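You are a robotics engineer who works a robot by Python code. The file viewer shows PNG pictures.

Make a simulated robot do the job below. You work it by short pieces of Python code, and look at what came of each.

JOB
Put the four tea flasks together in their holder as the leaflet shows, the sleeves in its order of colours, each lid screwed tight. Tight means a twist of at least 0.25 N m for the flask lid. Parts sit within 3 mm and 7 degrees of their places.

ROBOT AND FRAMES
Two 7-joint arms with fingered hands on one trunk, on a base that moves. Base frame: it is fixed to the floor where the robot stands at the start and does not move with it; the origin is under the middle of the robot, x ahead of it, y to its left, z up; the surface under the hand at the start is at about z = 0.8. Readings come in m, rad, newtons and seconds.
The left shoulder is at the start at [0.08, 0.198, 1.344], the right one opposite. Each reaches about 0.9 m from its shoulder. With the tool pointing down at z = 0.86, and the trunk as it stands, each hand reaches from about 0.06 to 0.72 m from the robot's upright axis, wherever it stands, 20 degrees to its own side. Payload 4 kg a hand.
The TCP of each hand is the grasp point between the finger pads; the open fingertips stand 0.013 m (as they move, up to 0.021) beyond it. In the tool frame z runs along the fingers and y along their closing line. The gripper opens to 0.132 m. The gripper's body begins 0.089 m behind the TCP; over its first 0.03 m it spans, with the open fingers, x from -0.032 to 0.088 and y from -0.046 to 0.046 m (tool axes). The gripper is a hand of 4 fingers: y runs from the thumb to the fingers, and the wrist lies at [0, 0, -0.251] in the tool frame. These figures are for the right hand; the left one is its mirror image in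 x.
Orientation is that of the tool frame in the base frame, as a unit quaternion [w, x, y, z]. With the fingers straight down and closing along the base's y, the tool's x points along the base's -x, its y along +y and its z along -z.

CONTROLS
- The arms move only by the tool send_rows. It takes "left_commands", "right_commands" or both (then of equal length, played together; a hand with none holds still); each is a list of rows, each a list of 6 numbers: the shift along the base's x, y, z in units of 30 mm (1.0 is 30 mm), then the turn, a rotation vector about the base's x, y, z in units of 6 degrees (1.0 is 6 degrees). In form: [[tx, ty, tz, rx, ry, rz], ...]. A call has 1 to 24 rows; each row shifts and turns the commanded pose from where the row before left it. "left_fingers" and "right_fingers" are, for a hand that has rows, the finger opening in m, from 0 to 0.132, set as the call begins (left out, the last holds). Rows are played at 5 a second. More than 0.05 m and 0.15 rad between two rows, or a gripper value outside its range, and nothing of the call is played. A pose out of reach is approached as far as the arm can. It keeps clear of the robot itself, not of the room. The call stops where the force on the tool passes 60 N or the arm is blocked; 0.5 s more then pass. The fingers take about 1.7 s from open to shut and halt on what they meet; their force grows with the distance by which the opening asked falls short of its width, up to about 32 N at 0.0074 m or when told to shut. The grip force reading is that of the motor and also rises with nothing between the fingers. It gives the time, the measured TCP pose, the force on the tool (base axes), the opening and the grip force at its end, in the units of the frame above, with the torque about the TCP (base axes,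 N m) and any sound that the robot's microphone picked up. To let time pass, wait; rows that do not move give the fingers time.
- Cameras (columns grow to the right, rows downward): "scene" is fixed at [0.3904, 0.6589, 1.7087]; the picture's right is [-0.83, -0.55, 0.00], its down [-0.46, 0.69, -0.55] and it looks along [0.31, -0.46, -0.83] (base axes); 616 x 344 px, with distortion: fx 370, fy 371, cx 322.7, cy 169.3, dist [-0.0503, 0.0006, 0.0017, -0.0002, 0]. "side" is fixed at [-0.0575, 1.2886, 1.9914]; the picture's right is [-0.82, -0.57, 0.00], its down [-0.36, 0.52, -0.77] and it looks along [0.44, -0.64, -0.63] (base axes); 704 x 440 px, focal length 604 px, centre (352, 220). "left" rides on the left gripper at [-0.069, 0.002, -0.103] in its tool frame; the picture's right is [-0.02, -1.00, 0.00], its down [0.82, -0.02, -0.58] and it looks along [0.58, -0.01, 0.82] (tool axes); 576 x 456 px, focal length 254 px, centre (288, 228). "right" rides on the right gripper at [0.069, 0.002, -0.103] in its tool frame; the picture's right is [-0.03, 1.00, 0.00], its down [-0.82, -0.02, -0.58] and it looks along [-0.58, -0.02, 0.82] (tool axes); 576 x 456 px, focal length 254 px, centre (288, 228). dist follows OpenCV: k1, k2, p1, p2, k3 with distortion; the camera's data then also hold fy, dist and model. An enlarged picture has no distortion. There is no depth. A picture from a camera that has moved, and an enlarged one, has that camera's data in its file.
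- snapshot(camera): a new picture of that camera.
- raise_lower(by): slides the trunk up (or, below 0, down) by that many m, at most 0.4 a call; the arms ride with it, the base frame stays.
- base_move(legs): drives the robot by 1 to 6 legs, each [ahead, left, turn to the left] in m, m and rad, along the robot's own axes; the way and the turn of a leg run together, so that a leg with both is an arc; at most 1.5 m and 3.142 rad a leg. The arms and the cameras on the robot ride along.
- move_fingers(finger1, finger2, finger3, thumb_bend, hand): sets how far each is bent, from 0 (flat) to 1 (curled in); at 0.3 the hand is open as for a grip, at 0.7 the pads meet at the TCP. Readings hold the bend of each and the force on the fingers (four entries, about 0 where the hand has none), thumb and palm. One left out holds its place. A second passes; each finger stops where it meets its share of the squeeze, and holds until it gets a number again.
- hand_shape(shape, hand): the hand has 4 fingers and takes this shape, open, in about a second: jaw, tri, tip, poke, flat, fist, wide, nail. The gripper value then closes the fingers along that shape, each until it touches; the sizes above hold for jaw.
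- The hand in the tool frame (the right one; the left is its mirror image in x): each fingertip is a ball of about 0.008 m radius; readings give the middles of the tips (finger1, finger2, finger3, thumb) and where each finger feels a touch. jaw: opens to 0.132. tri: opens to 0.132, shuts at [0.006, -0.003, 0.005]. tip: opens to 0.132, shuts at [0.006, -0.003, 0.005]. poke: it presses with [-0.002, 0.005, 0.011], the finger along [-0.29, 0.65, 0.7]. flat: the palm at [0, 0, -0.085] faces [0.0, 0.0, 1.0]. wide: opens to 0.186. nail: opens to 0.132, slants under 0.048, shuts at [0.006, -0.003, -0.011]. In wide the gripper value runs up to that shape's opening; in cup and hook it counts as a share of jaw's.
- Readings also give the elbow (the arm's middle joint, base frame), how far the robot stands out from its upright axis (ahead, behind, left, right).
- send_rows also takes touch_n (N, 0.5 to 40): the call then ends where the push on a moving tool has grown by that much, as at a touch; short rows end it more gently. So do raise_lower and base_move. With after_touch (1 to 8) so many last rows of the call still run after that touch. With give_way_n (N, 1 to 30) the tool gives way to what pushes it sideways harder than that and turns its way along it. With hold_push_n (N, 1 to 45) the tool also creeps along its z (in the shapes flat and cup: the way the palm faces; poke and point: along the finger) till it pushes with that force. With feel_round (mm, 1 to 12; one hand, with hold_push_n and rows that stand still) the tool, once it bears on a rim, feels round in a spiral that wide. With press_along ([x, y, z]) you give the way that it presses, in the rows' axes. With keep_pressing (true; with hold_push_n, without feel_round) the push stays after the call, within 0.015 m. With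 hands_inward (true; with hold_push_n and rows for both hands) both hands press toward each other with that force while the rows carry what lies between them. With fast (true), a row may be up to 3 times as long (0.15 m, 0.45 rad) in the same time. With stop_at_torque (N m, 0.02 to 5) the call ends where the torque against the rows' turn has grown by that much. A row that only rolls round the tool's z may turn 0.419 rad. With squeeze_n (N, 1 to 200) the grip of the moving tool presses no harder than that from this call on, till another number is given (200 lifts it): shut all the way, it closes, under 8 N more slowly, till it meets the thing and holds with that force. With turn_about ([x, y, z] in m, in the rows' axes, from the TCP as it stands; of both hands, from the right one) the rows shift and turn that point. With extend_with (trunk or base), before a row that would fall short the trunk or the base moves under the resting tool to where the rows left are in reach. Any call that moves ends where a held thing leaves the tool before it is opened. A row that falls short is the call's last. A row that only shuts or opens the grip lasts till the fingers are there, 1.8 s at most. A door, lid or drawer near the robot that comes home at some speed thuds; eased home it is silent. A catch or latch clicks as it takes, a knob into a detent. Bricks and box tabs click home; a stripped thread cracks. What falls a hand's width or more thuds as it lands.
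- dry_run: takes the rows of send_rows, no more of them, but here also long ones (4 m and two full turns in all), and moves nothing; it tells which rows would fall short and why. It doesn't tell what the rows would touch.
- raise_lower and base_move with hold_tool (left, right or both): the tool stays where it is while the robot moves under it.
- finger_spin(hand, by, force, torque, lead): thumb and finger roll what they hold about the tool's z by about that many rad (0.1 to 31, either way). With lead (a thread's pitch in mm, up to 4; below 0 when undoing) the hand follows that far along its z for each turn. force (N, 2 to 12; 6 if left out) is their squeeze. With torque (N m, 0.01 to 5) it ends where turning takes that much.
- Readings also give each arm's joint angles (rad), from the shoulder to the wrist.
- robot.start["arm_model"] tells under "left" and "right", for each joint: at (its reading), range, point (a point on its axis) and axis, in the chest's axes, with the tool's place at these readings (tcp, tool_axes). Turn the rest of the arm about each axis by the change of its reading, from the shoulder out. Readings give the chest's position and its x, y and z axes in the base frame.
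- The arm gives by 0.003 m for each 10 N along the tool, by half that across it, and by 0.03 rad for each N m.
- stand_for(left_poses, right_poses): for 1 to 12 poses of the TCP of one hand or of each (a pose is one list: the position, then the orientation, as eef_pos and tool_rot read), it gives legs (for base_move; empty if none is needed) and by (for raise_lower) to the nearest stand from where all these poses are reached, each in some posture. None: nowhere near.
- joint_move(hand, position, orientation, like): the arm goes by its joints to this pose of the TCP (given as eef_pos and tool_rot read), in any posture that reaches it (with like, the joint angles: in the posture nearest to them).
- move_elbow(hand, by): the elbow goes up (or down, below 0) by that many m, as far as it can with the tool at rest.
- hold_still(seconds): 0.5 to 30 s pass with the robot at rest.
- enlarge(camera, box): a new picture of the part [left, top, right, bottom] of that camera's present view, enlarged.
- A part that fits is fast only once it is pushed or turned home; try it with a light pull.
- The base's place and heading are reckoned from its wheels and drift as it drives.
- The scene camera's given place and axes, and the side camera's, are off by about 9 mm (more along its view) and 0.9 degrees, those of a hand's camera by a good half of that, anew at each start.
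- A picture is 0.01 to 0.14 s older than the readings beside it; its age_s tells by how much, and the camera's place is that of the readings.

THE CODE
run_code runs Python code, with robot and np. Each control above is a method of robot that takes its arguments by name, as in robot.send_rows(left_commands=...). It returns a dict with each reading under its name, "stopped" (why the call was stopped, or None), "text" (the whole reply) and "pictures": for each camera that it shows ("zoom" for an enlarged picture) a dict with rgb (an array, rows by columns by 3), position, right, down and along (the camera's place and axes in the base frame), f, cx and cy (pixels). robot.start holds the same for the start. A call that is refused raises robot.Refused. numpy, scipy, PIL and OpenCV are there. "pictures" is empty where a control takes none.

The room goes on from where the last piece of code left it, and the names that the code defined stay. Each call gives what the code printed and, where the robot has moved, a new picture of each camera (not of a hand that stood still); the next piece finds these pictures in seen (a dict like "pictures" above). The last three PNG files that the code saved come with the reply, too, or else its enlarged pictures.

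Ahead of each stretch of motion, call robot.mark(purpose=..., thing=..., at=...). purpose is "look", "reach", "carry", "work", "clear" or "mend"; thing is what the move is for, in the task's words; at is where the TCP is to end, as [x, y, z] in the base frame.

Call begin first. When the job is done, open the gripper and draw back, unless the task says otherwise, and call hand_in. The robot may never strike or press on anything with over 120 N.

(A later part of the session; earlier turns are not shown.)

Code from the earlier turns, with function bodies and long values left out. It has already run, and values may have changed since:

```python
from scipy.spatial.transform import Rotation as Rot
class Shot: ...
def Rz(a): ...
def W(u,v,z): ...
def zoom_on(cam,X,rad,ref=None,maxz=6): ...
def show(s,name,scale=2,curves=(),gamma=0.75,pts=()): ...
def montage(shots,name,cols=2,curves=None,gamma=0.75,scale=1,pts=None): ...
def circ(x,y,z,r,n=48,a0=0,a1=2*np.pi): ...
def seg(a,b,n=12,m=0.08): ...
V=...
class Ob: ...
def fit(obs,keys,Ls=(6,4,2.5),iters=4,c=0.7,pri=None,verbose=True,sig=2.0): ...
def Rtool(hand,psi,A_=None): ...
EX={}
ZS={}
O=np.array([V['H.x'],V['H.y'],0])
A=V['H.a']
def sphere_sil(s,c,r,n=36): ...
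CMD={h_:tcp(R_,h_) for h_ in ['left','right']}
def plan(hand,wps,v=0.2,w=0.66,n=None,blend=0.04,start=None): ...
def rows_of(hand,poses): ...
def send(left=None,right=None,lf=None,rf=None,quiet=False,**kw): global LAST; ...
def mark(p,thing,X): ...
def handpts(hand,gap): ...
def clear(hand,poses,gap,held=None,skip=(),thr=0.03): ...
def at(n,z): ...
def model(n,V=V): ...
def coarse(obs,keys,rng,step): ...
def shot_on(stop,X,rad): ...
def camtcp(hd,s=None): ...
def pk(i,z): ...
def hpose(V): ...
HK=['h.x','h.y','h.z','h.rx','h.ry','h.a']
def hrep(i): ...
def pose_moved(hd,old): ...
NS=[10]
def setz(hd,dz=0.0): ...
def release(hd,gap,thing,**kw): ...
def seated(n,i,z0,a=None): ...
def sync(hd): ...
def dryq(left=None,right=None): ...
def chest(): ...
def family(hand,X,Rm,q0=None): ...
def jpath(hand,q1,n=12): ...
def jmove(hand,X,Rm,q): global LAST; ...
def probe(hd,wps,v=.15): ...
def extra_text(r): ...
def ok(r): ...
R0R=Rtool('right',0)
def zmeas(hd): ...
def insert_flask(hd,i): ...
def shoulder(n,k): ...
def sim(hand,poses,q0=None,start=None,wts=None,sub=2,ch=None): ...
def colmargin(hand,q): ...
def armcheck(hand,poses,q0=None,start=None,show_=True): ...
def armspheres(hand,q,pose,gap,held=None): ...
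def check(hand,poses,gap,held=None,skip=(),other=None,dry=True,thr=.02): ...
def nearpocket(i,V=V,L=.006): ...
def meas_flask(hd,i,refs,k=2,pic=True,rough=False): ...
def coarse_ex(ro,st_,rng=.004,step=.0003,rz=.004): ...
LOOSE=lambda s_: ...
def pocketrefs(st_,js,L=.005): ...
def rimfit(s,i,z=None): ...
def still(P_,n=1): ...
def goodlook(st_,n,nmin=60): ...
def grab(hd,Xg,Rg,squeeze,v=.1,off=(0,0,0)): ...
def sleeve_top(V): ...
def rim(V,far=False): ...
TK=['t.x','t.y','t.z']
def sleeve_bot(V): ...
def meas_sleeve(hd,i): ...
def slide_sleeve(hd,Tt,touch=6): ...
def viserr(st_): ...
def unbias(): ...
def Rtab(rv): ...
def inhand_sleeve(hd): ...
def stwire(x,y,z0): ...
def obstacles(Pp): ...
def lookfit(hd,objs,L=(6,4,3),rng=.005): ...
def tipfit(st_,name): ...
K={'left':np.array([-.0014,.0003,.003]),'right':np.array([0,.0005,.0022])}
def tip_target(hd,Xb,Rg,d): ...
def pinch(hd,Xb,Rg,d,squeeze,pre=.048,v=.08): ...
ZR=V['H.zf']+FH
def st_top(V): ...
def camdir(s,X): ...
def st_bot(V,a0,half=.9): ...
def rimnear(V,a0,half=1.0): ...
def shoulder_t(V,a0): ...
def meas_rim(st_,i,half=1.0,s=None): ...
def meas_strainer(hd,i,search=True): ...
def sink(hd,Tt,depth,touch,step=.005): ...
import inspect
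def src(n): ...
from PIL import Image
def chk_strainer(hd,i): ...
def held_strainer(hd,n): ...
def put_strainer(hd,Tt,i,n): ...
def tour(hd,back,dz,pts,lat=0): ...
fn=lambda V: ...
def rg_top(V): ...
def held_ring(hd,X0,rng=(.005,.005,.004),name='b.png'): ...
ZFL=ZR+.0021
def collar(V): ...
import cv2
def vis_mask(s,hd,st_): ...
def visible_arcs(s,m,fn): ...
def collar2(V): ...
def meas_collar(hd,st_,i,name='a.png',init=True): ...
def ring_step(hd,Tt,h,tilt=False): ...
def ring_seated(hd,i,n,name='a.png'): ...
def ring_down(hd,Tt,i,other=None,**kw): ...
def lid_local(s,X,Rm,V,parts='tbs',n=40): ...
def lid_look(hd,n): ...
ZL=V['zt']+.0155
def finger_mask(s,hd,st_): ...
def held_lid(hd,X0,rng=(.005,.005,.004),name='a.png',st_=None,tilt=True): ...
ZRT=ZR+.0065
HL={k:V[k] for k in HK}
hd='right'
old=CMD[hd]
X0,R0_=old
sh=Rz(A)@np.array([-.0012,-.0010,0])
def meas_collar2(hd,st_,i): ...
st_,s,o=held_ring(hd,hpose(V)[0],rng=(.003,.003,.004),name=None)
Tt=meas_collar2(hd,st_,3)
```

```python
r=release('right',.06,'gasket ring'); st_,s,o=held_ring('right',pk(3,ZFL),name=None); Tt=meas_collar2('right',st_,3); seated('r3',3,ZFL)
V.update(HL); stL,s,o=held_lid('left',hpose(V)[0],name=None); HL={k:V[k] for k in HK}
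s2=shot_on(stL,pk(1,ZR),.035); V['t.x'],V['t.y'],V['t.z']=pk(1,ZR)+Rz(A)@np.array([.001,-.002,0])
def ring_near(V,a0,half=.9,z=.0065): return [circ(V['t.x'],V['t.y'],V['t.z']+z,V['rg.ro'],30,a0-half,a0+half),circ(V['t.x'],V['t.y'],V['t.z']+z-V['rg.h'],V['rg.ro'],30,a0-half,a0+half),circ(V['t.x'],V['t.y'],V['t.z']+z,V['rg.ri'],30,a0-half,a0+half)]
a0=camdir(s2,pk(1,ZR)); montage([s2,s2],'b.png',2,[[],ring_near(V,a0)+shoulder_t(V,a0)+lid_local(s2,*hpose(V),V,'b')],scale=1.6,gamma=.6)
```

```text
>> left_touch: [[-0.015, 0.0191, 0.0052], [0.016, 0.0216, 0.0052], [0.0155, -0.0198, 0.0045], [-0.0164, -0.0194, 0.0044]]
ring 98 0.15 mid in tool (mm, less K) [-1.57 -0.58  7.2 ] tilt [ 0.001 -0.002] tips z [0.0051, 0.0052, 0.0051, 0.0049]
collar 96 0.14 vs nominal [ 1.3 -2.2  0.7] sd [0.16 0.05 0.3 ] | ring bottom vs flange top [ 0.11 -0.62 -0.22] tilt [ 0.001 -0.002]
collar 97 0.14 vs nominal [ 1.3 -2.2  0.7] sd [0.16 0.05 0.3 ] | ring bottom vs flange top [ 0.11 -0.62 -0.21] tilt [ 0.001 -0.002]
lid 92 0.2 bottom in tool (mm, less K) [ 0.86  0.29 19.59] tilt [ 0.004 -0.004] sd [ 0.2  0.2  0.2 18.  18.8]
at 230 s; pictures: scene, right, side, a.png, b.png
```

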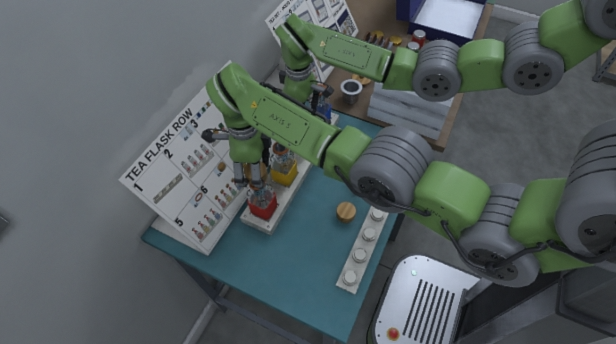

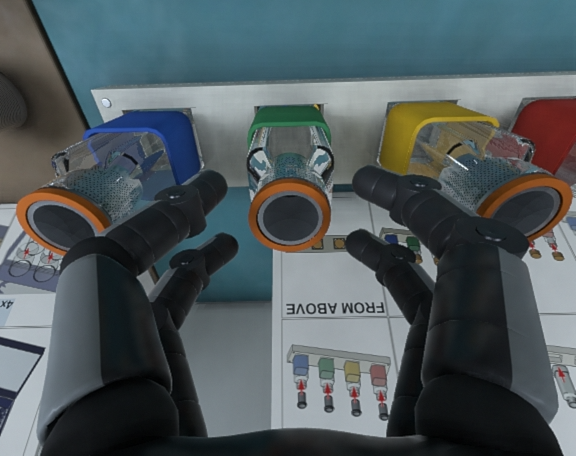

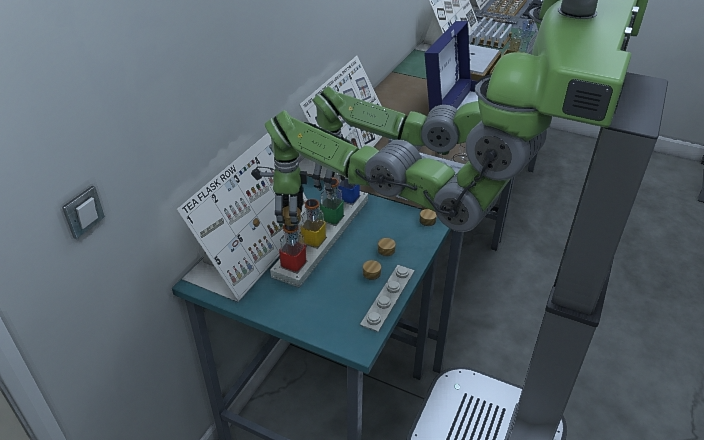

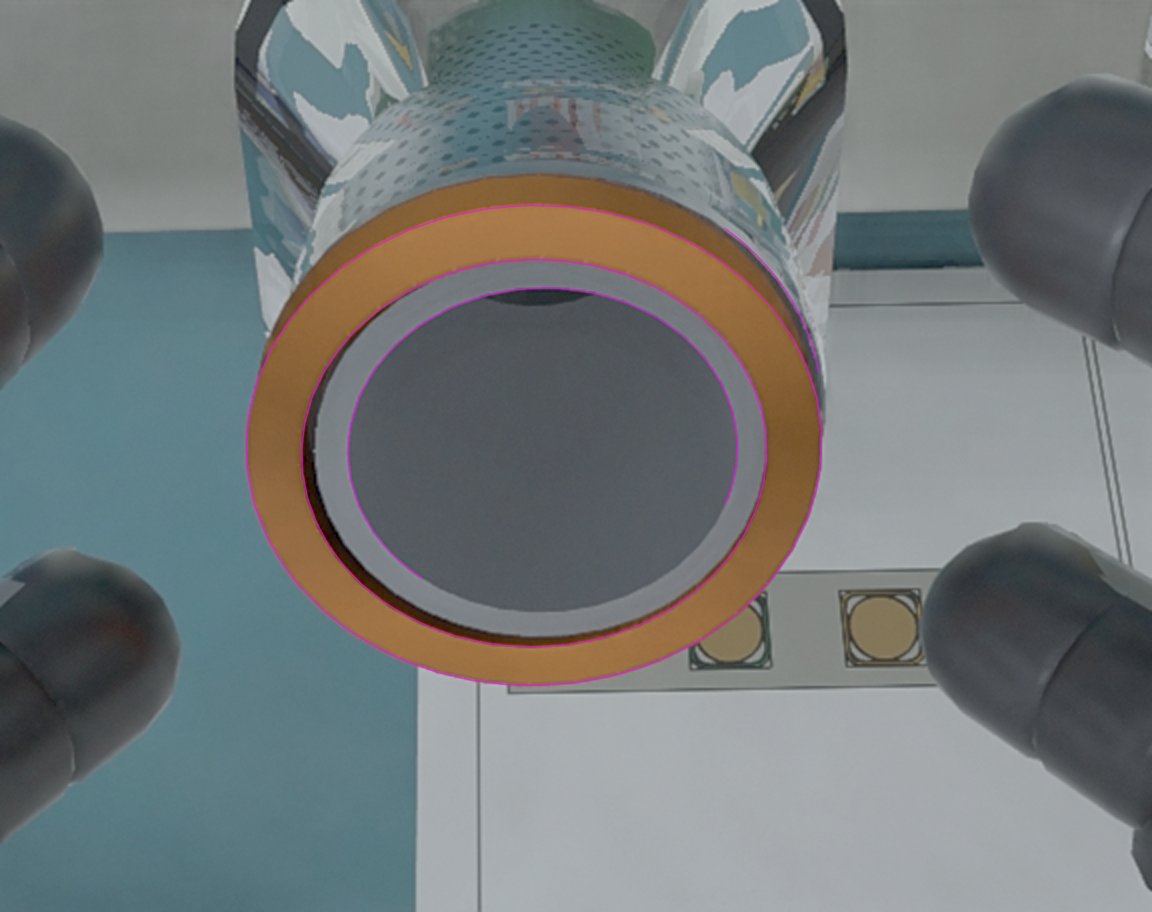

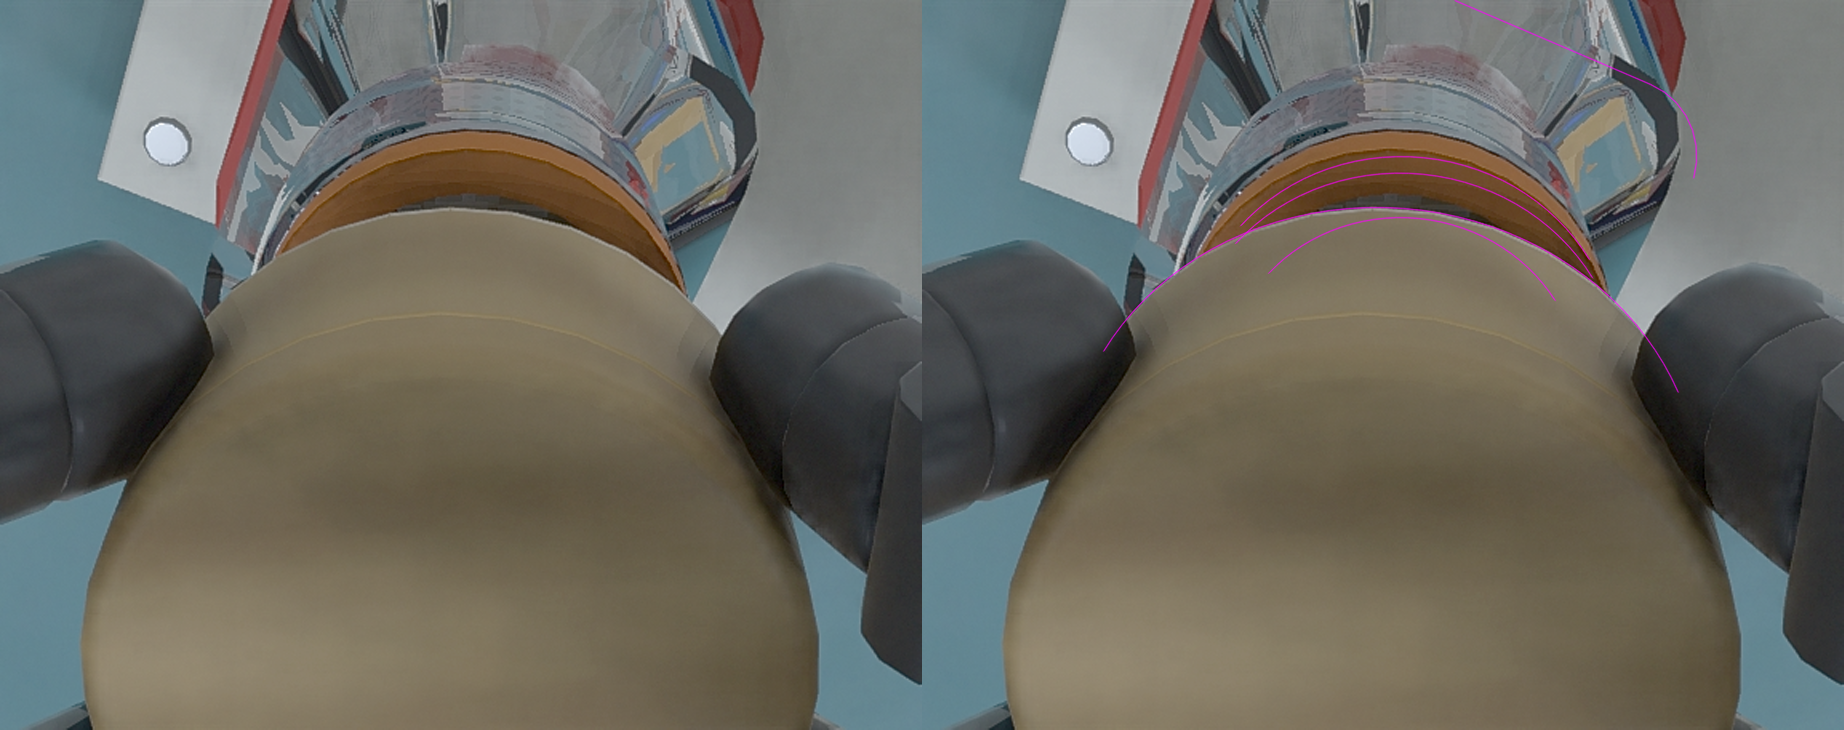

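```python
def meas_under(hd,st_,i,name='a.png',init=None):
    s2=shot_on(st_,pk(i,ZR+.004),.032); a0=camdir(s2,pk(i,ZR)); X,Rm=hpose(V)
    V['t.x'],V['t.y'],V['t.z']=pk(i,ZR)+Rz(A)@np.array([.002,-.002,0]) if init is None else init
    m=finger_mask(s2,hd,st_)
    for z in np.linspace(0,V['ld.h'],8): cv2.fillPoly(m,[np.round(s2.proj(circ(0,0,z,V['ld.R']+.0005)@Rm.T+X)).astype(np.int32)],1)
    fn=lambda V:ring_near(V,a0,1.2)[:2]
    o=Ob(s2,lambda V:ring_near(V,a0,.6)[:2]); 
    # colour cue: outer edge of the orange patch
    rgb=s2.rgb.astype(float); org=(rgb[...,0]>1.35*rgb[...,1])&(rgb[...,0]>2.0*rgb[...,2])&(rgb[...,0]>35)&(m==0)
    import itertools; best=(-1e9,None); v0=[V['t.x'],V['t.y']]
    for dx,dy in itertools.product(np.arange(-.006,.0061,.0004),repeat=2):
        sc=0
        for rr,sg in ((V['rg.ro']-.0007,1),(V['rg.ro']+.0009,-1)):
            uv=np.round(s2.proj(circ(v0[0]+dx,v0[1]+dy,V['t.z']+.0018,rr,30,a0-.9,a0+.9))).astype(int); uv[:,0]=uv[:,0].clip(0,org.shape[1]-1); uv[:,1]=uv[:,1].clip(0,org.shape[0]-1); sc+=sg*org[uv[:,1],uv[:,0]].sum()
        if sc>best[0]: best=(sc,(dx,dy))
    V['t.x']+=best[1][0]; V['t.y']+=best[1][1]
    for it in range(2):
        o=Ob(s2,visible_arcs(s2,m,fn)); sd=fit([o],TK,Ls=(4,3),verbose=False,pri={'t.z':(ZR,.0008)})
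    Tt=np.array([V[k] for k in TK])
    print('ring under lid',best[0],len(o.res()),np.median(np.abs(o.res())).round(2),'vs nominal',np.round(Rz(-A)@(Tt-pk(i,ZR))*1000,1),'sd',np.round([1000*sd[k] for k in TK],2),'| lid bottom vs ring top',np.round(Rz(-A)@(X-Tt-[0,0,.0065])*1000,2),'tilt',np.round([V['h.rx'],V['h.ry']],3))
    if name: show(s2,name,2,o.fn(V)+shoulder_t(V,a0),gamma=.6)
    return Tt
V.update(HL); Tt=meas_under('left',stL,1)
```

```text
ring under lid 31 54 0.24 vs nominal [ 2.8 -0.6  0.1] sd [0.18 0.11 0.72] | lid bottom vs ring top [-2.18 -0.44 25.11] tilt [ 0.004 -0.004]
at 230 s; pictures: a.png
```

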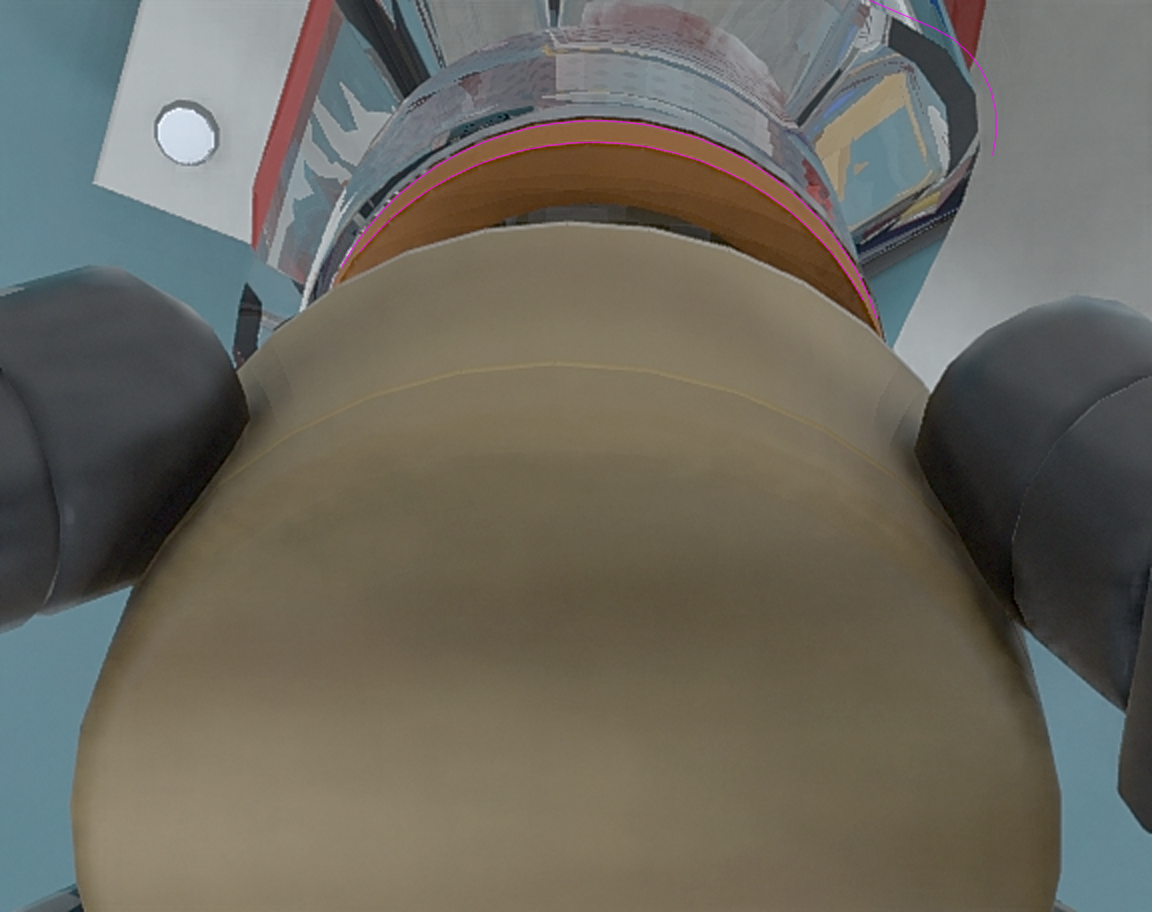

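```python
HLT={k:V[k] for k in HK+TK}
for psi in (-60,-30,0,20,160,180,195,210,225):
    Rg=Rtool('right',np.radians(psi)); Xg=tip_target('right',at('lD',ZL),Rg,[0,0,0]); hp=handpts('right',.058); Pp=Xg+hp[:,:3]@Rg.T
    print(psi,{k:round(float((d-hp[:,3]).min()),4) for k,d in obstacles(Pp).items() if k in('foam','lD')})
s=zoom_on('scene',W(-.22,-.3,.85),.14); s3=zoom_on('side',W(-.22,-.3,.85),.14)
def boxw(c,h):
    C=[W(c[0]+a*h[0],c[1]+b*h[1],c[2]+h[2]) for a,b in((1,1),(1,-1),(-1,-1),(-1,1),(1,1))]
    return [seg(C[k],C[k+1]) for k in range(4)]+[seg(C[k],C[k]-[0,0,.125]) for k in (0,3)]
bw=boxw((-.24,-.42,.85),(.13,.14,.075)); montage([s,s3],'a.png',2,[bw+model('lD'),bw+model('lD')],scale=1.35,gamma=.7)
```

```text
-60 {'foam': 0.0147, 'lD': 0.0064}
-30 {'foam': 0.0038, 'lD': 0.0064}
0 {'foam': 0.0065, 'lD': 0.0064}
20 {'foam': 0.0032, 'lD': 0.0064}
160 {'foam': 0.0041, 'lD': 0.0064}
180 {'foam': 0.0075, 'lD': 0.0064}
195 {'foam': 0.0044, 'lD': 0.0064}
210 {'foam': 0.0047, 'lD': 0.0064}
225 {'foam': 0.0084, 'lD': 0.0064}
at 230 s; pictures: a.png
```

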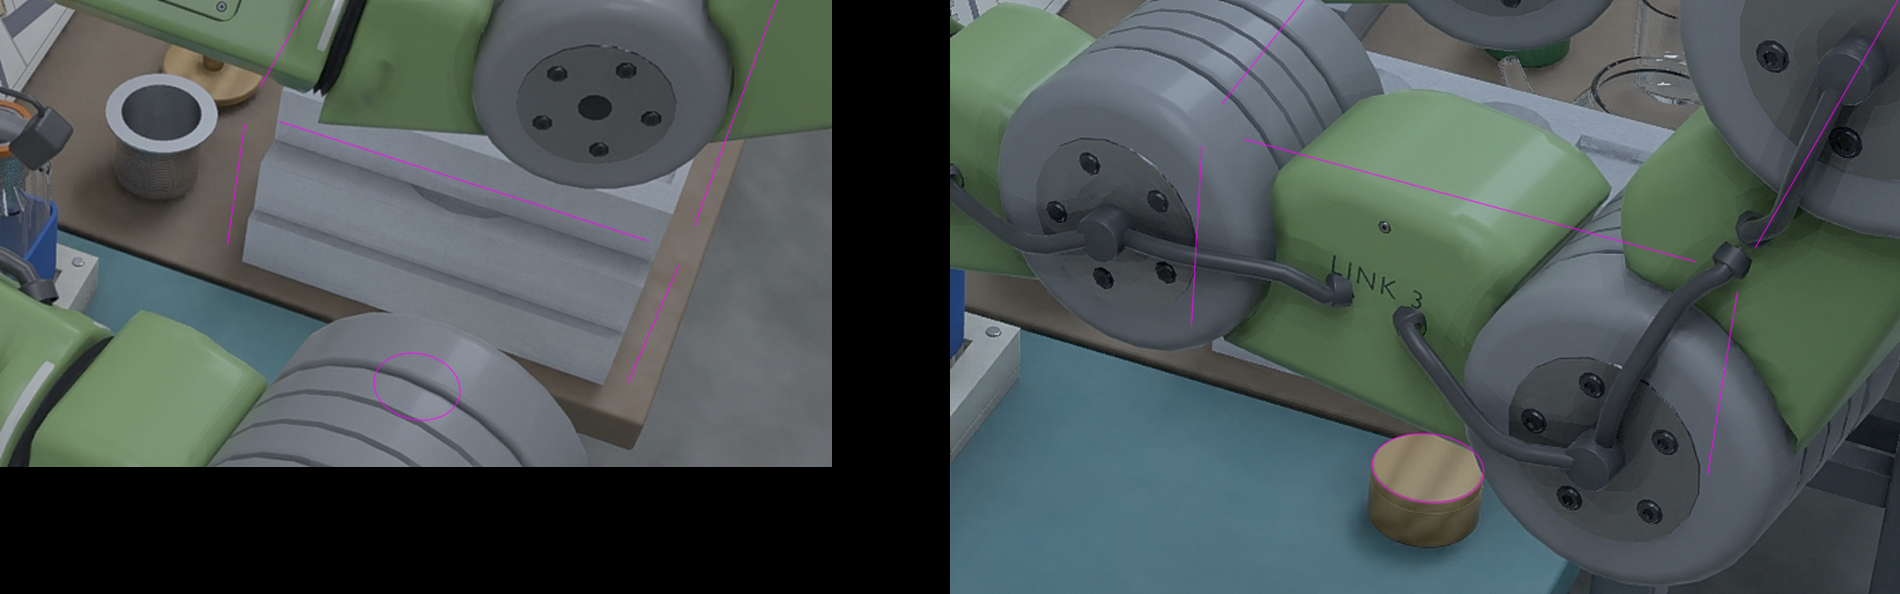

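```python
V.update(HLT); X,Rm=hpose(V); Tt=np.array([V[k] for k in TK]); Xc,Rc=CMD['left']
tL=Xc+(Tt+[0,0,.0065+.005]-X)
PL=plan('left',[(np.r_[tL[:2],(Xc[2]+tL[2])/2],Rc,.004),(tL,Rc)],n=6)
RgR=Rtool('right',np.pi); XhR=tip_target('right',at('lD',ZL+.05),RgR,[-1.5,-2,1])
PR=still(plan('right',[(CMD['right'][0]+[0,0,.035],Rtool('right',np.radians(8)),.02),(W(-.12,-.125,1.0),Rtool('right',np.radians(80)),.07),(XhR+Rz(A)@np.array([0.01,.008,.06]),Rtool('right',np.radians(165)),.04),(XhR,RgR)],n=16,w=1.2))
rw=np.array(rows_of('right',PR)); print(np.linalg.norm(rw[:,:3],axis=1).max()*30,np.linalg.norm(rw[:,3:],axis=1).max()*6)
g=check('right',PR,.056,other=PL,thr=.03)
if g:
    mark('carry','lid',tL-[0,0,.018]); old=CMD['left']; r=send(left=PL,right=PR,rf=.055,fast=True,squeeze_n=10); pose_moved('left',old)
    stL,s,o=held_lid('left',hpose(V)[0],name=None); HL={k:V[k] for k in HK}; print(np.round(Rz(-A)@(hpose(V)[0]-Tt-[0,0,.0065])*1000,1))
    dR=lid_look('right','lD')
    s2=shot_on(stL,pk(1,ZR),.04); show(s2,'a.png',1.5,ring_near(V,camdir(s2,pk(1,ZR))),gamma=.6)
```

```text
32.99801407014087 13.415954153618593
clear right 17 rows {'f3': (0.0096, 1), 'sC': (0.0096, 1), 'r3': (0.0096, 1), 'foam': (0.0098, 17), 'lD': (0.0247, 16)}
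arm right: column -0.031 (row 15, end -0.029) ikerr 0.2 limit j3 0.28 elbow z 1.17 q [ 0.25 -0.81  1.24  1.09  2.56  1.83 -2.39]
arm left: column 0.149 (row 1, end 0.151) ikerr 0.0 limit j4 0.21 elbow z 1.27 q [-0.16  0.38  0.96  0.26  0.64 -1.95  2.71]
   arm-arm 0.104 (row 1)
dry: every row is in reach
at 230 s; pictures: scene, side
```

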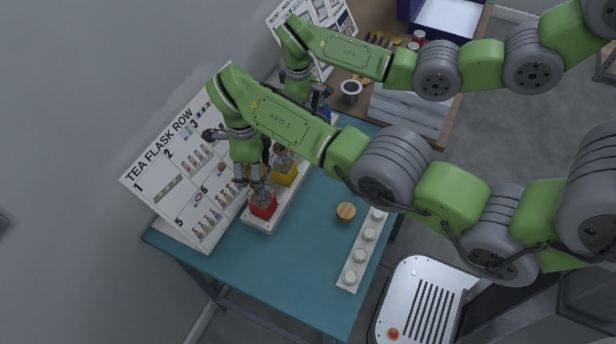

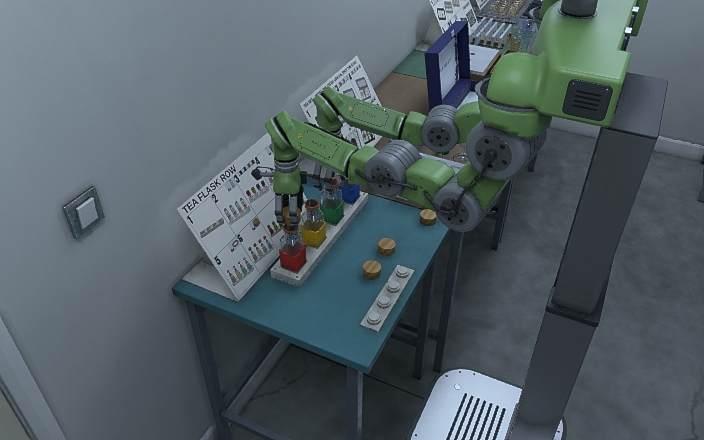

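```python
def Rp(hd,a): return Rtool(hd,np.radians(a))
for psi in (0,-45,-60,-75):
    Rg=Rp('right',psi); Xg=tip_target('right',at('lD',ZL),Rg,[0,0,0]); hv=pk(4,ZRT+.048)
    P1_=plan('right',[(CMD['right'][0]+[0,0,.035],R0R,.02),(W(-.12,-.125,1.0),Rp('right',psi*.45),.07),(Xg+[0,0,.1],Rg,.04),(Xg+[0,0,.04],Rg,.01),(Xg,Rg)],n=14)
    P2_=plan('right',[(Xg+[0,0,.07],Rp('right',psi+8),.04),(W(-.17,-.195,.975),Rp('right',psi+(205-psi)*.33),.05),(W(-.07,-.18,1.025),Rp('right',psi+(205-psi)*.7),.05),(hv+[0,0,.008],Rp('right',200),.008),(hv,Rp('right',205))],start=P1_[-1],n=18,w=1.6)
    print(psi); clear('right',P1_+P2_,.058,skip=('table',)); m,e,S=armcheck('right',P1_); armcheck('right',P2_,S[-1][0],P1_[-1])
    rw=np.array(rows_of('right',P1_+P2_)); print(np.linalg.norm(rw[:,:3],axis=1).max()*30,np.linalg.norm(rw[:,3:],axis=1).max()*6)
```

```text
0
clear right 32 rows {'f3': (0.0099, 1), 'sC': (0.0104, 1), 'r3': (0.0103, 1), 'foam': (0.0053, 16), 'lD': (0.0064, 14)}
arm right: column -0.001 (row 10, end 0.016) ikerr 0.1 limit j5 0.32 elbow z 1.11 q [ 0.26 -0.47  0.58  1.44  2.54  1.88  0.71]
arm right: column 0.004 (row 4, end 0.141) ikerr 0.2 limit j7 0.24 elbow z 1.12 q [ 0.06  0.31  1.03  0.33  2.44  2.07 -2.76]
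34.68095362561472 13.985808804549784
-45
clear right 32 rows {'f3': (0.01, 1), 'sC': (0.0104, 1), 'r3': (0.0104, 1), 'foam': (0.0059, 17), 'lD': (0.0064, 14)}
arm right: column 0.010 (row 10, end 0.027) ikerr 0.1 limit j6 0.29 elbow z 1.11 q [ 0.26 -0.4   0.43  1.54  2.52  1.92  1.48]
arm right: column 0.015 (row 4, end 0.141) ikerr 0.2 limit j7 0.24 elbow z 1.11 q [ 0.06  0.31  1.04  0.33  2.44  2.06 -2.76]
35.893125275568174 16.680440470521162
-60
clear right 32 rows {'f3': (0.0102, 1), 'sC': (0.0105, 1), 'r3': (0.0104, 1), 'foam': (0.0097, 17), 'lD': (0.0064, 14)}
arm right: column 0.015 (row 11, end 0.030) ikerr 0.1 limit j6 0.28 elbow z 1.10 q [ 0.26 -0.37  0.38  1.58  2.52  1.93  1.74]
arm right: column 0.019 (row 4, end 0.141) ikerr 0.2 limit j7 0.24 elbow z 1.10 q [ 0.06  0.31  1.04  0.33  2.44  2.06 -2.76]
37.55315539910582 17.58131143531447
-75
clear right 32 rows {'f3': (0.0109, 1), 'sC': (0.0107, 1), 'r3': (0.0107, 1), 'foam': (0.0153, 18), 'lD': (0.0064, 14)}
arm right: column 0.018 (row 11, end 0.034) ikerr 0.2 limit j6 0.26 elbow z 1.10 q [ 0.26 -0.35  0.33  1.61  2.51  1.94  1.99]
arm right: column 0.024 (row 4, end 0.141) ikerr 0.2 limit j7 0.24 elbow z 1.10 q [ 0.06  0.31  1.04  0.33  2.44  2.06 -2.76]
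42.470788314915154 18.48219900318031
at 230 s; pictures: none, as the robot has not moved
```

```python
RgR=Rp('right',-60); XhR=tip_target('right',at('lD',ZL+.042),RgR,[-1.5,-1,1])
PR=still(plan('right',[(CMD['right'][0]+[0,0,.035],R0R,.02),(W(-.12,-.125,1.0),Rp('right',-27),.07),(XhR+[0,0,.05],Rp('right',-58),.04),(XhR,RgR)],v=.21))
g=check('right',PR,.062,other=PL,thr=.03)
if g:
    mark('carry','lid',tL-[0,0,.018]); old=CMD['left']; r=send(left=PL,right=PR,rf=.062,squeeze_n=10); pose_moved('left',old)
    stL,s,o=held_lid('left',hpose(V)[0],name=None); HL={k:V[k] for k in HK}; print(np.round(Rz(-A)@(hpose(V)[0]-Tt-[0,0,.0065])*1000,1))
    dR=lid_look('right','lD')
    s2=shot_on(stL,pk(1,ZR),.04); show(s2,'a.png',1.5,ring_near(V,camdir(s2,pk(1,ZR))),gamma=.6)
```

```text
clear right 13 rows {'f3': (0.0122, 1), 'sC': (0.0124, 1), 'r3': (0.0123, 1), 'foam': (0.0152, 11), 'lD': (0.0196, 12)}
arm right: column 0.016 (row 10, end 0.022) ikerr 0.2 limit j6 0.29 elbow z 1.11 q [ 0.26 -0.43  0.49  1.65  2.42  2.1   1.65]
arm left: column 0.149 (row 1, end 0.151) ikerr 0.0 limit j4 0.21 elbow z 1.27 q [-0.16  0.38  0.96  0.26  0.64 -1.95  2.71]
   arm-arm 0.104 (row 1)
dry: every row is in reach
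left t=232.3 T=[0.001  0.1681 0.9875] err(mm,table)=[-0.6 -0.8 -0.2] rot(mrad)=[-0.  2.  6.] F=[ 0.5 -0.2  0. ] M=[ 0.03 -0.02 -0.01] gap=0.0337 grip=9.7 ff=[8.9, 9.1, 8.9, 0.0, 8.5, 0.0] q=[-0.17  0.38  0.95  0.28  0.64 -1.96  2.73] chestz=1.4274 stopped=None
right t=232.3 T=[-0.2553 -0.2116  0.8622] err(mm,table)=[ 0.4 -0.4  2.2] rot(mrad)=[4. 2. 5.] F=[-0.6 -0.5 -0.5] M=[-0.   -0.01  0.03] gap=0.0616 grip=0.0 ff=[0.0, 0.0, 0.0, 0.0, 0.0, 0.0] q=[ 0.26 -0.43  0.49  1.65  2.42  2.11  1.63] chestz=1.4274 stopped=None
   >> left_touch: [[-0.0159, 0.019, 0.005], [0.016, 0.0211, 0.005], [0.0165, -0.0204, 0.0051], [-0.0159, -0.019, 0.004]]
lid 90 0.22 bottom in tool (mm, less K) [ 1.23  0.47 19.77] tilt [-0.001 -0.004] sd [ 0.2  0.2  0.2 17.9 19. ]
[-1.5 -2.7  4.8]
lD 121 0.12 extra [0.3 2.4 1.4]
   seen err [-2.2  2.6  3.1]
at 232 s; pictures: scene, right, left, side, a.png
```

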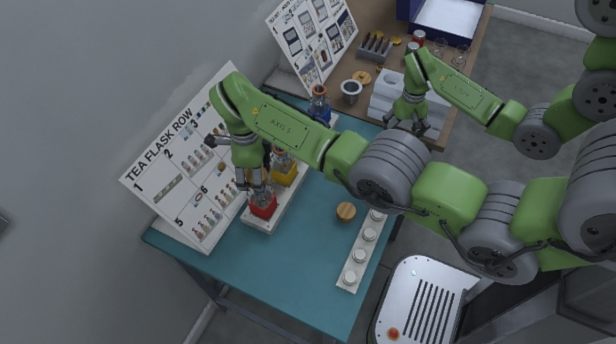

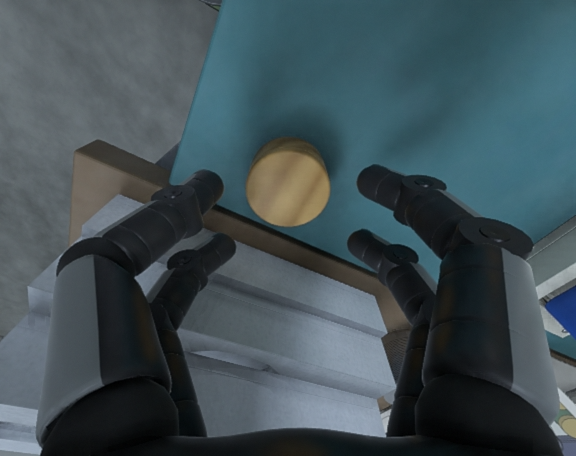

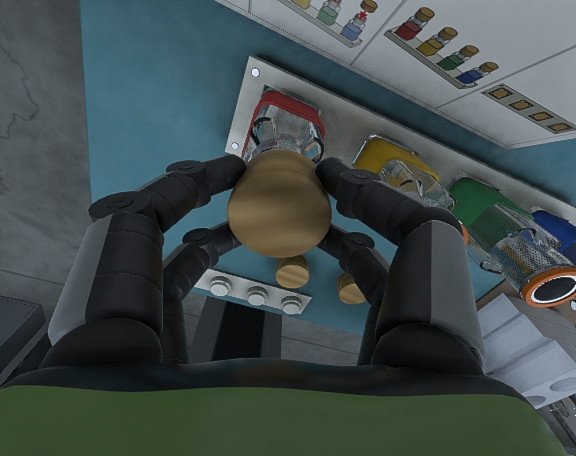

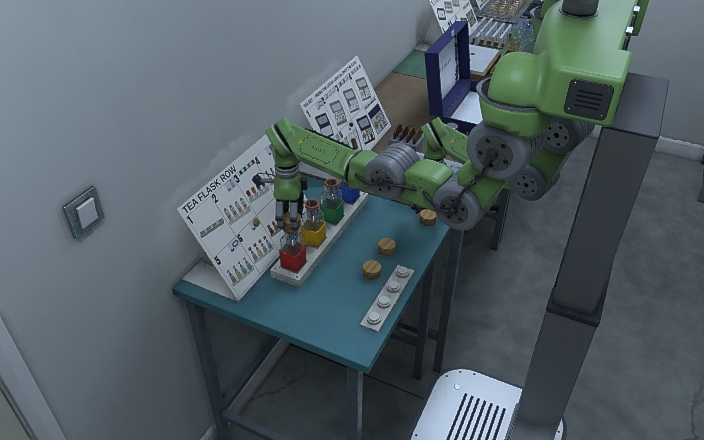

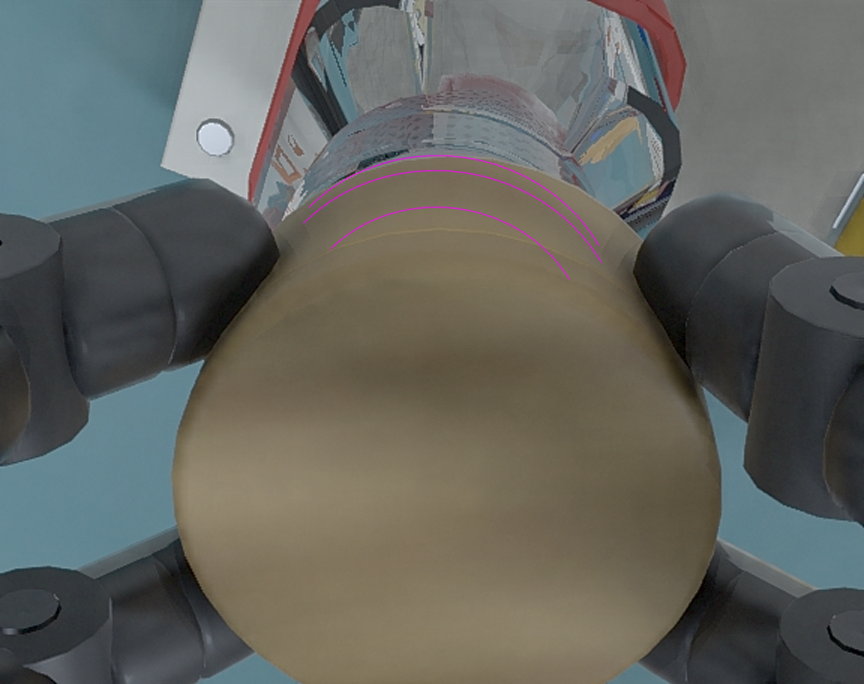

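```python
from scipy.optimize import least_squares
def raycast(s,uv):
    p,R=s.pose(); d=np.c_[(uv[:,0]-s.cx)/s.f,(uv[:,1]-s.cy)/s.f,np.ones(len(uv))]@R.T; return p,d
print([a for a in dir(ZS[stL,'full']) if not a.startswith('__')]); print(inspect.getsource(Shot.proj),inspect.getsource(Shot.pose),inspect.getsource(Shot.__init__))
print([k for k in ZS if k[0][0]=='l' and int(k[0][1:])>90] if True else '')
```

```text
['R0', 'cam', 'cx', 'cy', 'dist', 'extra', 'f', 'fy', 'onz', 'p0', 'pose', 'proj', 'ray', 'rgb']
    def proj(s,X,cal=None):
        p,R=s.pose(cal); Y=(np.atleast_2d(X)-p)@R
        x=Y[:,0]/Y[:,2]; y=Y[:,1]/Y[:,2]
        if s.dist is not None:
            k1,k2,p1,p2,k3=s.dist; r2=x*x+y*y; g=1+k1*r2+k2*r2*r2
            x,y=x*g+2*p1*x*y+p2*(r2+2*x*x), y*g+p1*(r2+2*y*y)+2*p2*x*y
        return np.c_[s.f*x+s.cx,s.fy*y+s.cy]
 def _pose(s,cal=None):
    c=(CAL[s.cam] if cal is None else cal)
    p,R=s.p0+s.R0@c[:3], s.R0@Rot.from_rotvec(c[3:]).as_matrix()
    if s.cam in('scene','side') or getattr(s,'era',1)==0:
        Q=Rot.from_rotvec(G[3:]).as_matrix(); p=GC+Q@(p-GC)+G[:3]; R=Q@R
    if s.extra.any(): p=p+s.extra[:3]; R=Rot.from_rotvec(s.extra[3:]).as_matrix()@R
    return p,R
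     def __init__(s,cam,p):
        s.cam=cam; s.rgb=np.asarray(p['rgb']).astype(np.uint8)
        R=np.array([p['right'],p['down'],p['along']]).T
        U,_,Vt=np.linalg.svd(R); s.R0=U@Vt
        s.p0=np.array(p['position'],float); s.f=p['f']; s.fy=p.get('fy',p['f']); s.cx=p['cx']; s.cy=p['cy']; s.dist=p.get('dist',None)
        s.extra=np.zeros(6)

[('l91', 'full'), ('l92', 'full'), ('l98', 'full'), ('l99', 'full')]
at 232 s; pictures: none, as the robot has not moved
```

```python
def surf_hit(s,uv):
    p,d=raycast(s,uv); out=np.full((len(uv),3),np.nan); best=np.full(len(uv),9.)
    Rl=Rz(A)@Rot.from_rotvec([0,np.radians(30),0]).as_matrix(); cl=W(.151,.127,.927); n=Rl[:,0]
    t=((cl-p)@n)/(d@n); X=p+d*t[:,None]; L=(X-cl)@Rl; okk=(t>0)&(np.abs(L[:,1])<.205)&(np.abs(L[:,2])<.148); out[okk]=X[okk]; best[okk]=t[okk]
    for z,(u0,u1,v0,v1) in ((V['H.z'],(-.046,.046,-.225,.225)),(V['zt']+.004,(-.33,.075,-.25,.38))):
        t=(z-p[2])/d[:,2]; X=p+d*t[:,None]; L=(X-O)@Rz(A); okk=(t>0)&(t<best)&(L[:,0]>u0)&(L[:,0]<u1)&(L[:,1]>v0)&(L[:,1]<v1); out[okk]=X[okk]; best[okk]=t[okk]
    return out
def scene_mask(s,hd):
    m=np.ones(s.rgb.shape[:2],np.uint8); Xc,Rc=camtcp(hd,s)
    for sp in handpts(hd,.036):
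        c=Xc+Rc@sp[:3]
        if (c-s.p0)@s.R0[:,2]>.02 and np.linalg.norm(c-s.p0)>sp[3]+.012: cv2.fillPoly(m,[np.round(s.proj(sphere_sil(s,c,sp[3]+.003,24))).astype(np.int32)],0)
    cv2.fillPoly(m,[np.round(s.proj(sphere_sil(s,Xc+Rc[:,2]*.008,.033,24))).astype(np.int32)],0); m[330:]=0
    for i in range(1,5):
        pts=np.concatenate([circ(*pk(i,0)[:2],z,r_) for z,r_ in ((.826,.041),(.92,.036),(.975,.028))]); pts=pts[(pts-s.p0)@s.R0[:,2]>.02]
        if len(pts)>3: cv2.fillPoly(m,[cv2.convexHull(np.round(s.proj(pts)).clip(-3000,3000).astype(np.int32))],0)
    return m
def register(st0,st1,name=None):
    """sets EX[st1] so that picture st1 agrees with picture st0"""
    a,b=ZS[st0,'full'],ZS[st1,'full']; hd=a.cam; ga,gb=[cv2.cvtColor(s.rgb,cv2.COLOR_RGB2GRAY) for s in(a,b)]
    ma,mb=scene_mask(a,hd),scene_mask(b,hd); uv=cv2.goodFeaturesToTrack(ga,400,.004,5,mask=cv2.erode(ma,np.ones((9,9),np.uint8)))[:,0]
    X=surf_hit(a,uv); k=~np.isnan(X[:,0]); uv,X=uv[k],X[k]; EX[st1][:]=0; U=[];XX=[]
    for u,x in zip(uv,X):
        g=np.stack(np.meshgrid(np.arange(-14,15),np.arange(-14,15)),-1).reshape(-1,2).astype(float); c=b.proj(x)[0]
        Xn=surf_hit(a,u+np.array([[1.,0],[0,1.]]))
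        if np.isnan(Xn).any() or np.abs(Xn-x).max()>.01: continue
        Jm=(b.proj(Xn)-c).T; gi=(g@np.linalg.inv(Jm).T+u).astype(np.float32).reshape(29,29,2)
        tp=cv2.remap(ga,gi[...,0],gi[...,1],cv2.INTER_CUBIC)[7:-7,7:-7]; ci=np.round(c).astype(int)
        if not(16<ci[0]<gb.shape[1]-16 and 16<ci[1]<gb.shape[0]-16) or not mb[ci[1],ci[0]]: continue
        sc=cv2.matchTemplate(gb[ci[1]-15:ci[1]+16,ci[0]-15:ci[0]+16],tp,cv2.TM_CCOEFF_NORMED); j,i=np.unravel_index(sc.argmax(),sc.shape)
        if sc.max()<.85 or i in(0,16) or j in(0,16): continue
        pv=lambda l,m_,r_:.5*(l-r_)/(l-2*m_+r_)
        U.append(ci+[i-8+pv(*sc[j,i-1:i+2]),j-8+pv(*sc[j-1:j+2,i])]); XX.append(x)
    U,XX=np.array(U),np.array(XX)
    def res(e):
        EX[st1][:]=e; return np.r_[(b.proj(XX)-U).ravel()/.3,e[:3]/.003,e[3:]/.004]
    sol=least_squares(res,np.zeros(6),loss='soft_l1',x_scale=1e-3); rr=res(sol.x)[:-6]*.3
    print('register',len(U),'med px',np.median(np.abs(rr)).round(2),'extra',np.round(Rz(-A)@sol.x[:3]*1000,1),np.round(Rz(-A)@sol.x[3:]*1000,1))
    if name:
        im=b.rgb.copy()
        for u in U: cv2.circle(im,tuple(int(k) for k in np.round(u)),2,(255,0,255),1)
        Image.fromarray(im).save(name)
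def regd(st1,X):
    s=ZS[st1,'full']; e=EX[st1]; return s.p0+e[:3]+Rot.from_rotvec(e[3:]).as_matrix()@(X-s.p0)
register('l98','l99','a.png'); V.update(HL); print('lid vs ring',np.round(Rz(-A)@(regd('l99',hpose(V)[0])-Tt-[0,0,.0065])*1000,2))
```

```text
register 42 med px 0.11 extra [ 0.5  0.9 -1.9] [-2.2  0.9 -0.3]
lid vs ring [-1.13 -2.04  3.06]
at 232 s; pictures: a.png
```

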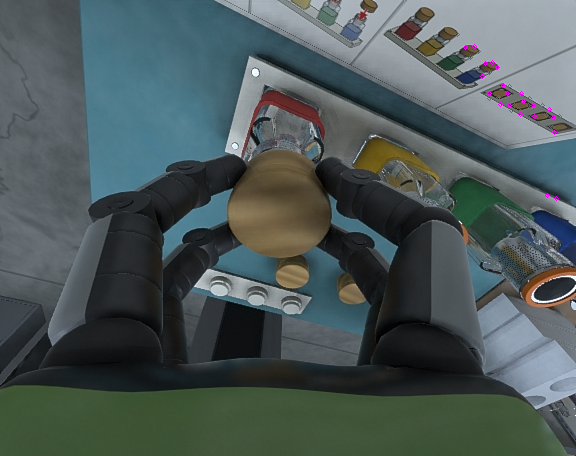

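```python
def scene_mask(s,hd):
    m=np.ones(s.rgb.shape[:2],np.uint8); Xc,Rc=camtcp(hd,s)
    for sp in handpts(hd,.036)[:32]:
        c=Xc+Rc@(sp[:3]+K[hd]); cv2.fillPoly(m,[np.round(s.proj(sphere_sil(s,c,min(sp[3],.0105),24))).clip(-3000,3000).astype(np.int32)],0)
    cv2.fillPoly(m,[np.round(s.proj(sphere_sil(s,Xc+Rc[:,2]*.008,.028,24))).astype(np.int32)],0); m[330:]=0
    for i in range(1,5):
        pts=np.concatenate([circ(*pk(i,0)[:2],z,r_) for z,r_ in ((.826,.036),(.92,.032),(.97,.024))]); pts=pts[(pts-s.p0)@s.R0[:,2]>.02]
        if len(pts)>3: cv2.fillPoly(m,[cv2.convexHull(np.round(s.proj(pts)).clip(-3000,3000).astype(np.int32))],0)
    return m
register('l98','l99','a.png'); V.update(HL); print('lid vs ring',np.round(Rz(-A)@(regd('l99',hpose(V)[0])-Tt-[0,0,.0065])*1000,2))
a=ZS['l98','full']; Image.fromarray(np.hstack([a.rgb//2+(a.rgb//2)*scene_mask(a,'left')[...,None],np.array(Image.open('a.png'))])).save('a.png')
```

```text
register 205 med px 0.2 extra [ 0.1  0.1 -0.1] [3.3 0.5 0.7]
lid vs ring [-1.47 -2.23  4.66]
at 232 s; pictures: a.png
```

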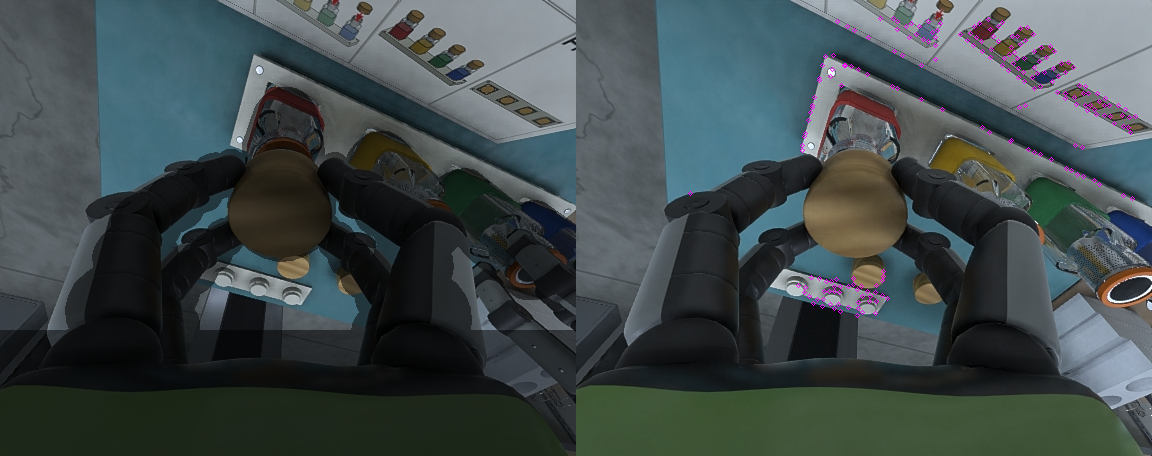

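```python
hd='left'; Xl=regd('l99',hpose(V)[0]); d=Tt+[0,0,.0065]-Xl; h0=-d[2]; Xc,Rc=CMD[hd]; z0=zmeas(hd); e=z0-Xc[2]
first=(Xc+np.r_[d[:2],-.0005],Rc); P_=[first,first]+[(first[0]-[0,0,.004*(j+1)],Rc) for j in range(7)]
mark('carry','lid',first[0]-[0,0,h0+.018]); r=send(left=P_,touch_n=4)
if r['stopped']: setz(hd,-e)
dep=(z0-zmeas(hd))-h0; print('lid bottom below ring top (mm)',round(dep*1000,1))
stL,s,o=held_lid('left',Xl+np.r_[d[:2],-(h0+dep)],name='b.png'); register('l98',stL); print('lid vs ring',np.round(Rz(-A)@(regd(stL,hpose(V)[0])-Tt-[0,0,.0065])*1000,2))
s3=zoom_on('side',pk(1,ZR-.02),.06); s4=zoom_on('scene',pk(1,ZR-.02),.06); montage([s3,s4],'a.png',2,scale=1.3,gamma=.6)
```

```text
left t=234.3 T=[0.0035 0.1684 0.9763] err(mm,table)=[ 0.4 -2.7 17.1] rot(mrad)=[2. 2. 6.] F=[ 0.2 -0.1  0.6] M=[-0.   -0.01 -0.01] gap=0.0339 grip=9.7 ff=[9.4, 10.4, 9.4, 0.0, 10.9, 0.0] q=[-0.17  0.39  0.91  0.27  0.62 -1.92  2.71] chestz=1.4274 stopped=stopped in row 7 (left hand): the force on the tool changed by as much as was asked; the commanded pose now lies on the row's line, as far along as the tool got
   >> left_touch: [[-0.0156, 0.02, 0.0044], [0.0163, 0.0207, 0.0047], [0.0162, -0.0199, 0.0053], [-0.0162, -0.0201, 0.0052]] | stopped in row 7 (left hand): the force on the tool changed by as much as was asked; the commanded pose now lies on the row's line, as far along as the tool got
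lid bottom below ring top (mm) 6.7
lid 89 0.17 bottom in tool (mm, less K) [ 1.03  0.34 19.23] tilt [0.002 0.008] sd [ 0.2  0.2  0.2 17.8 19.2]
register 197 med px 0.25 extra [ 0.4  1.3 -1.1] [2.2 0.3 1. ]
lid vs ring [ 1.09 -0.63 -7.32]
at 234 s; pictures: scene, left, side, b.png, a.png
```

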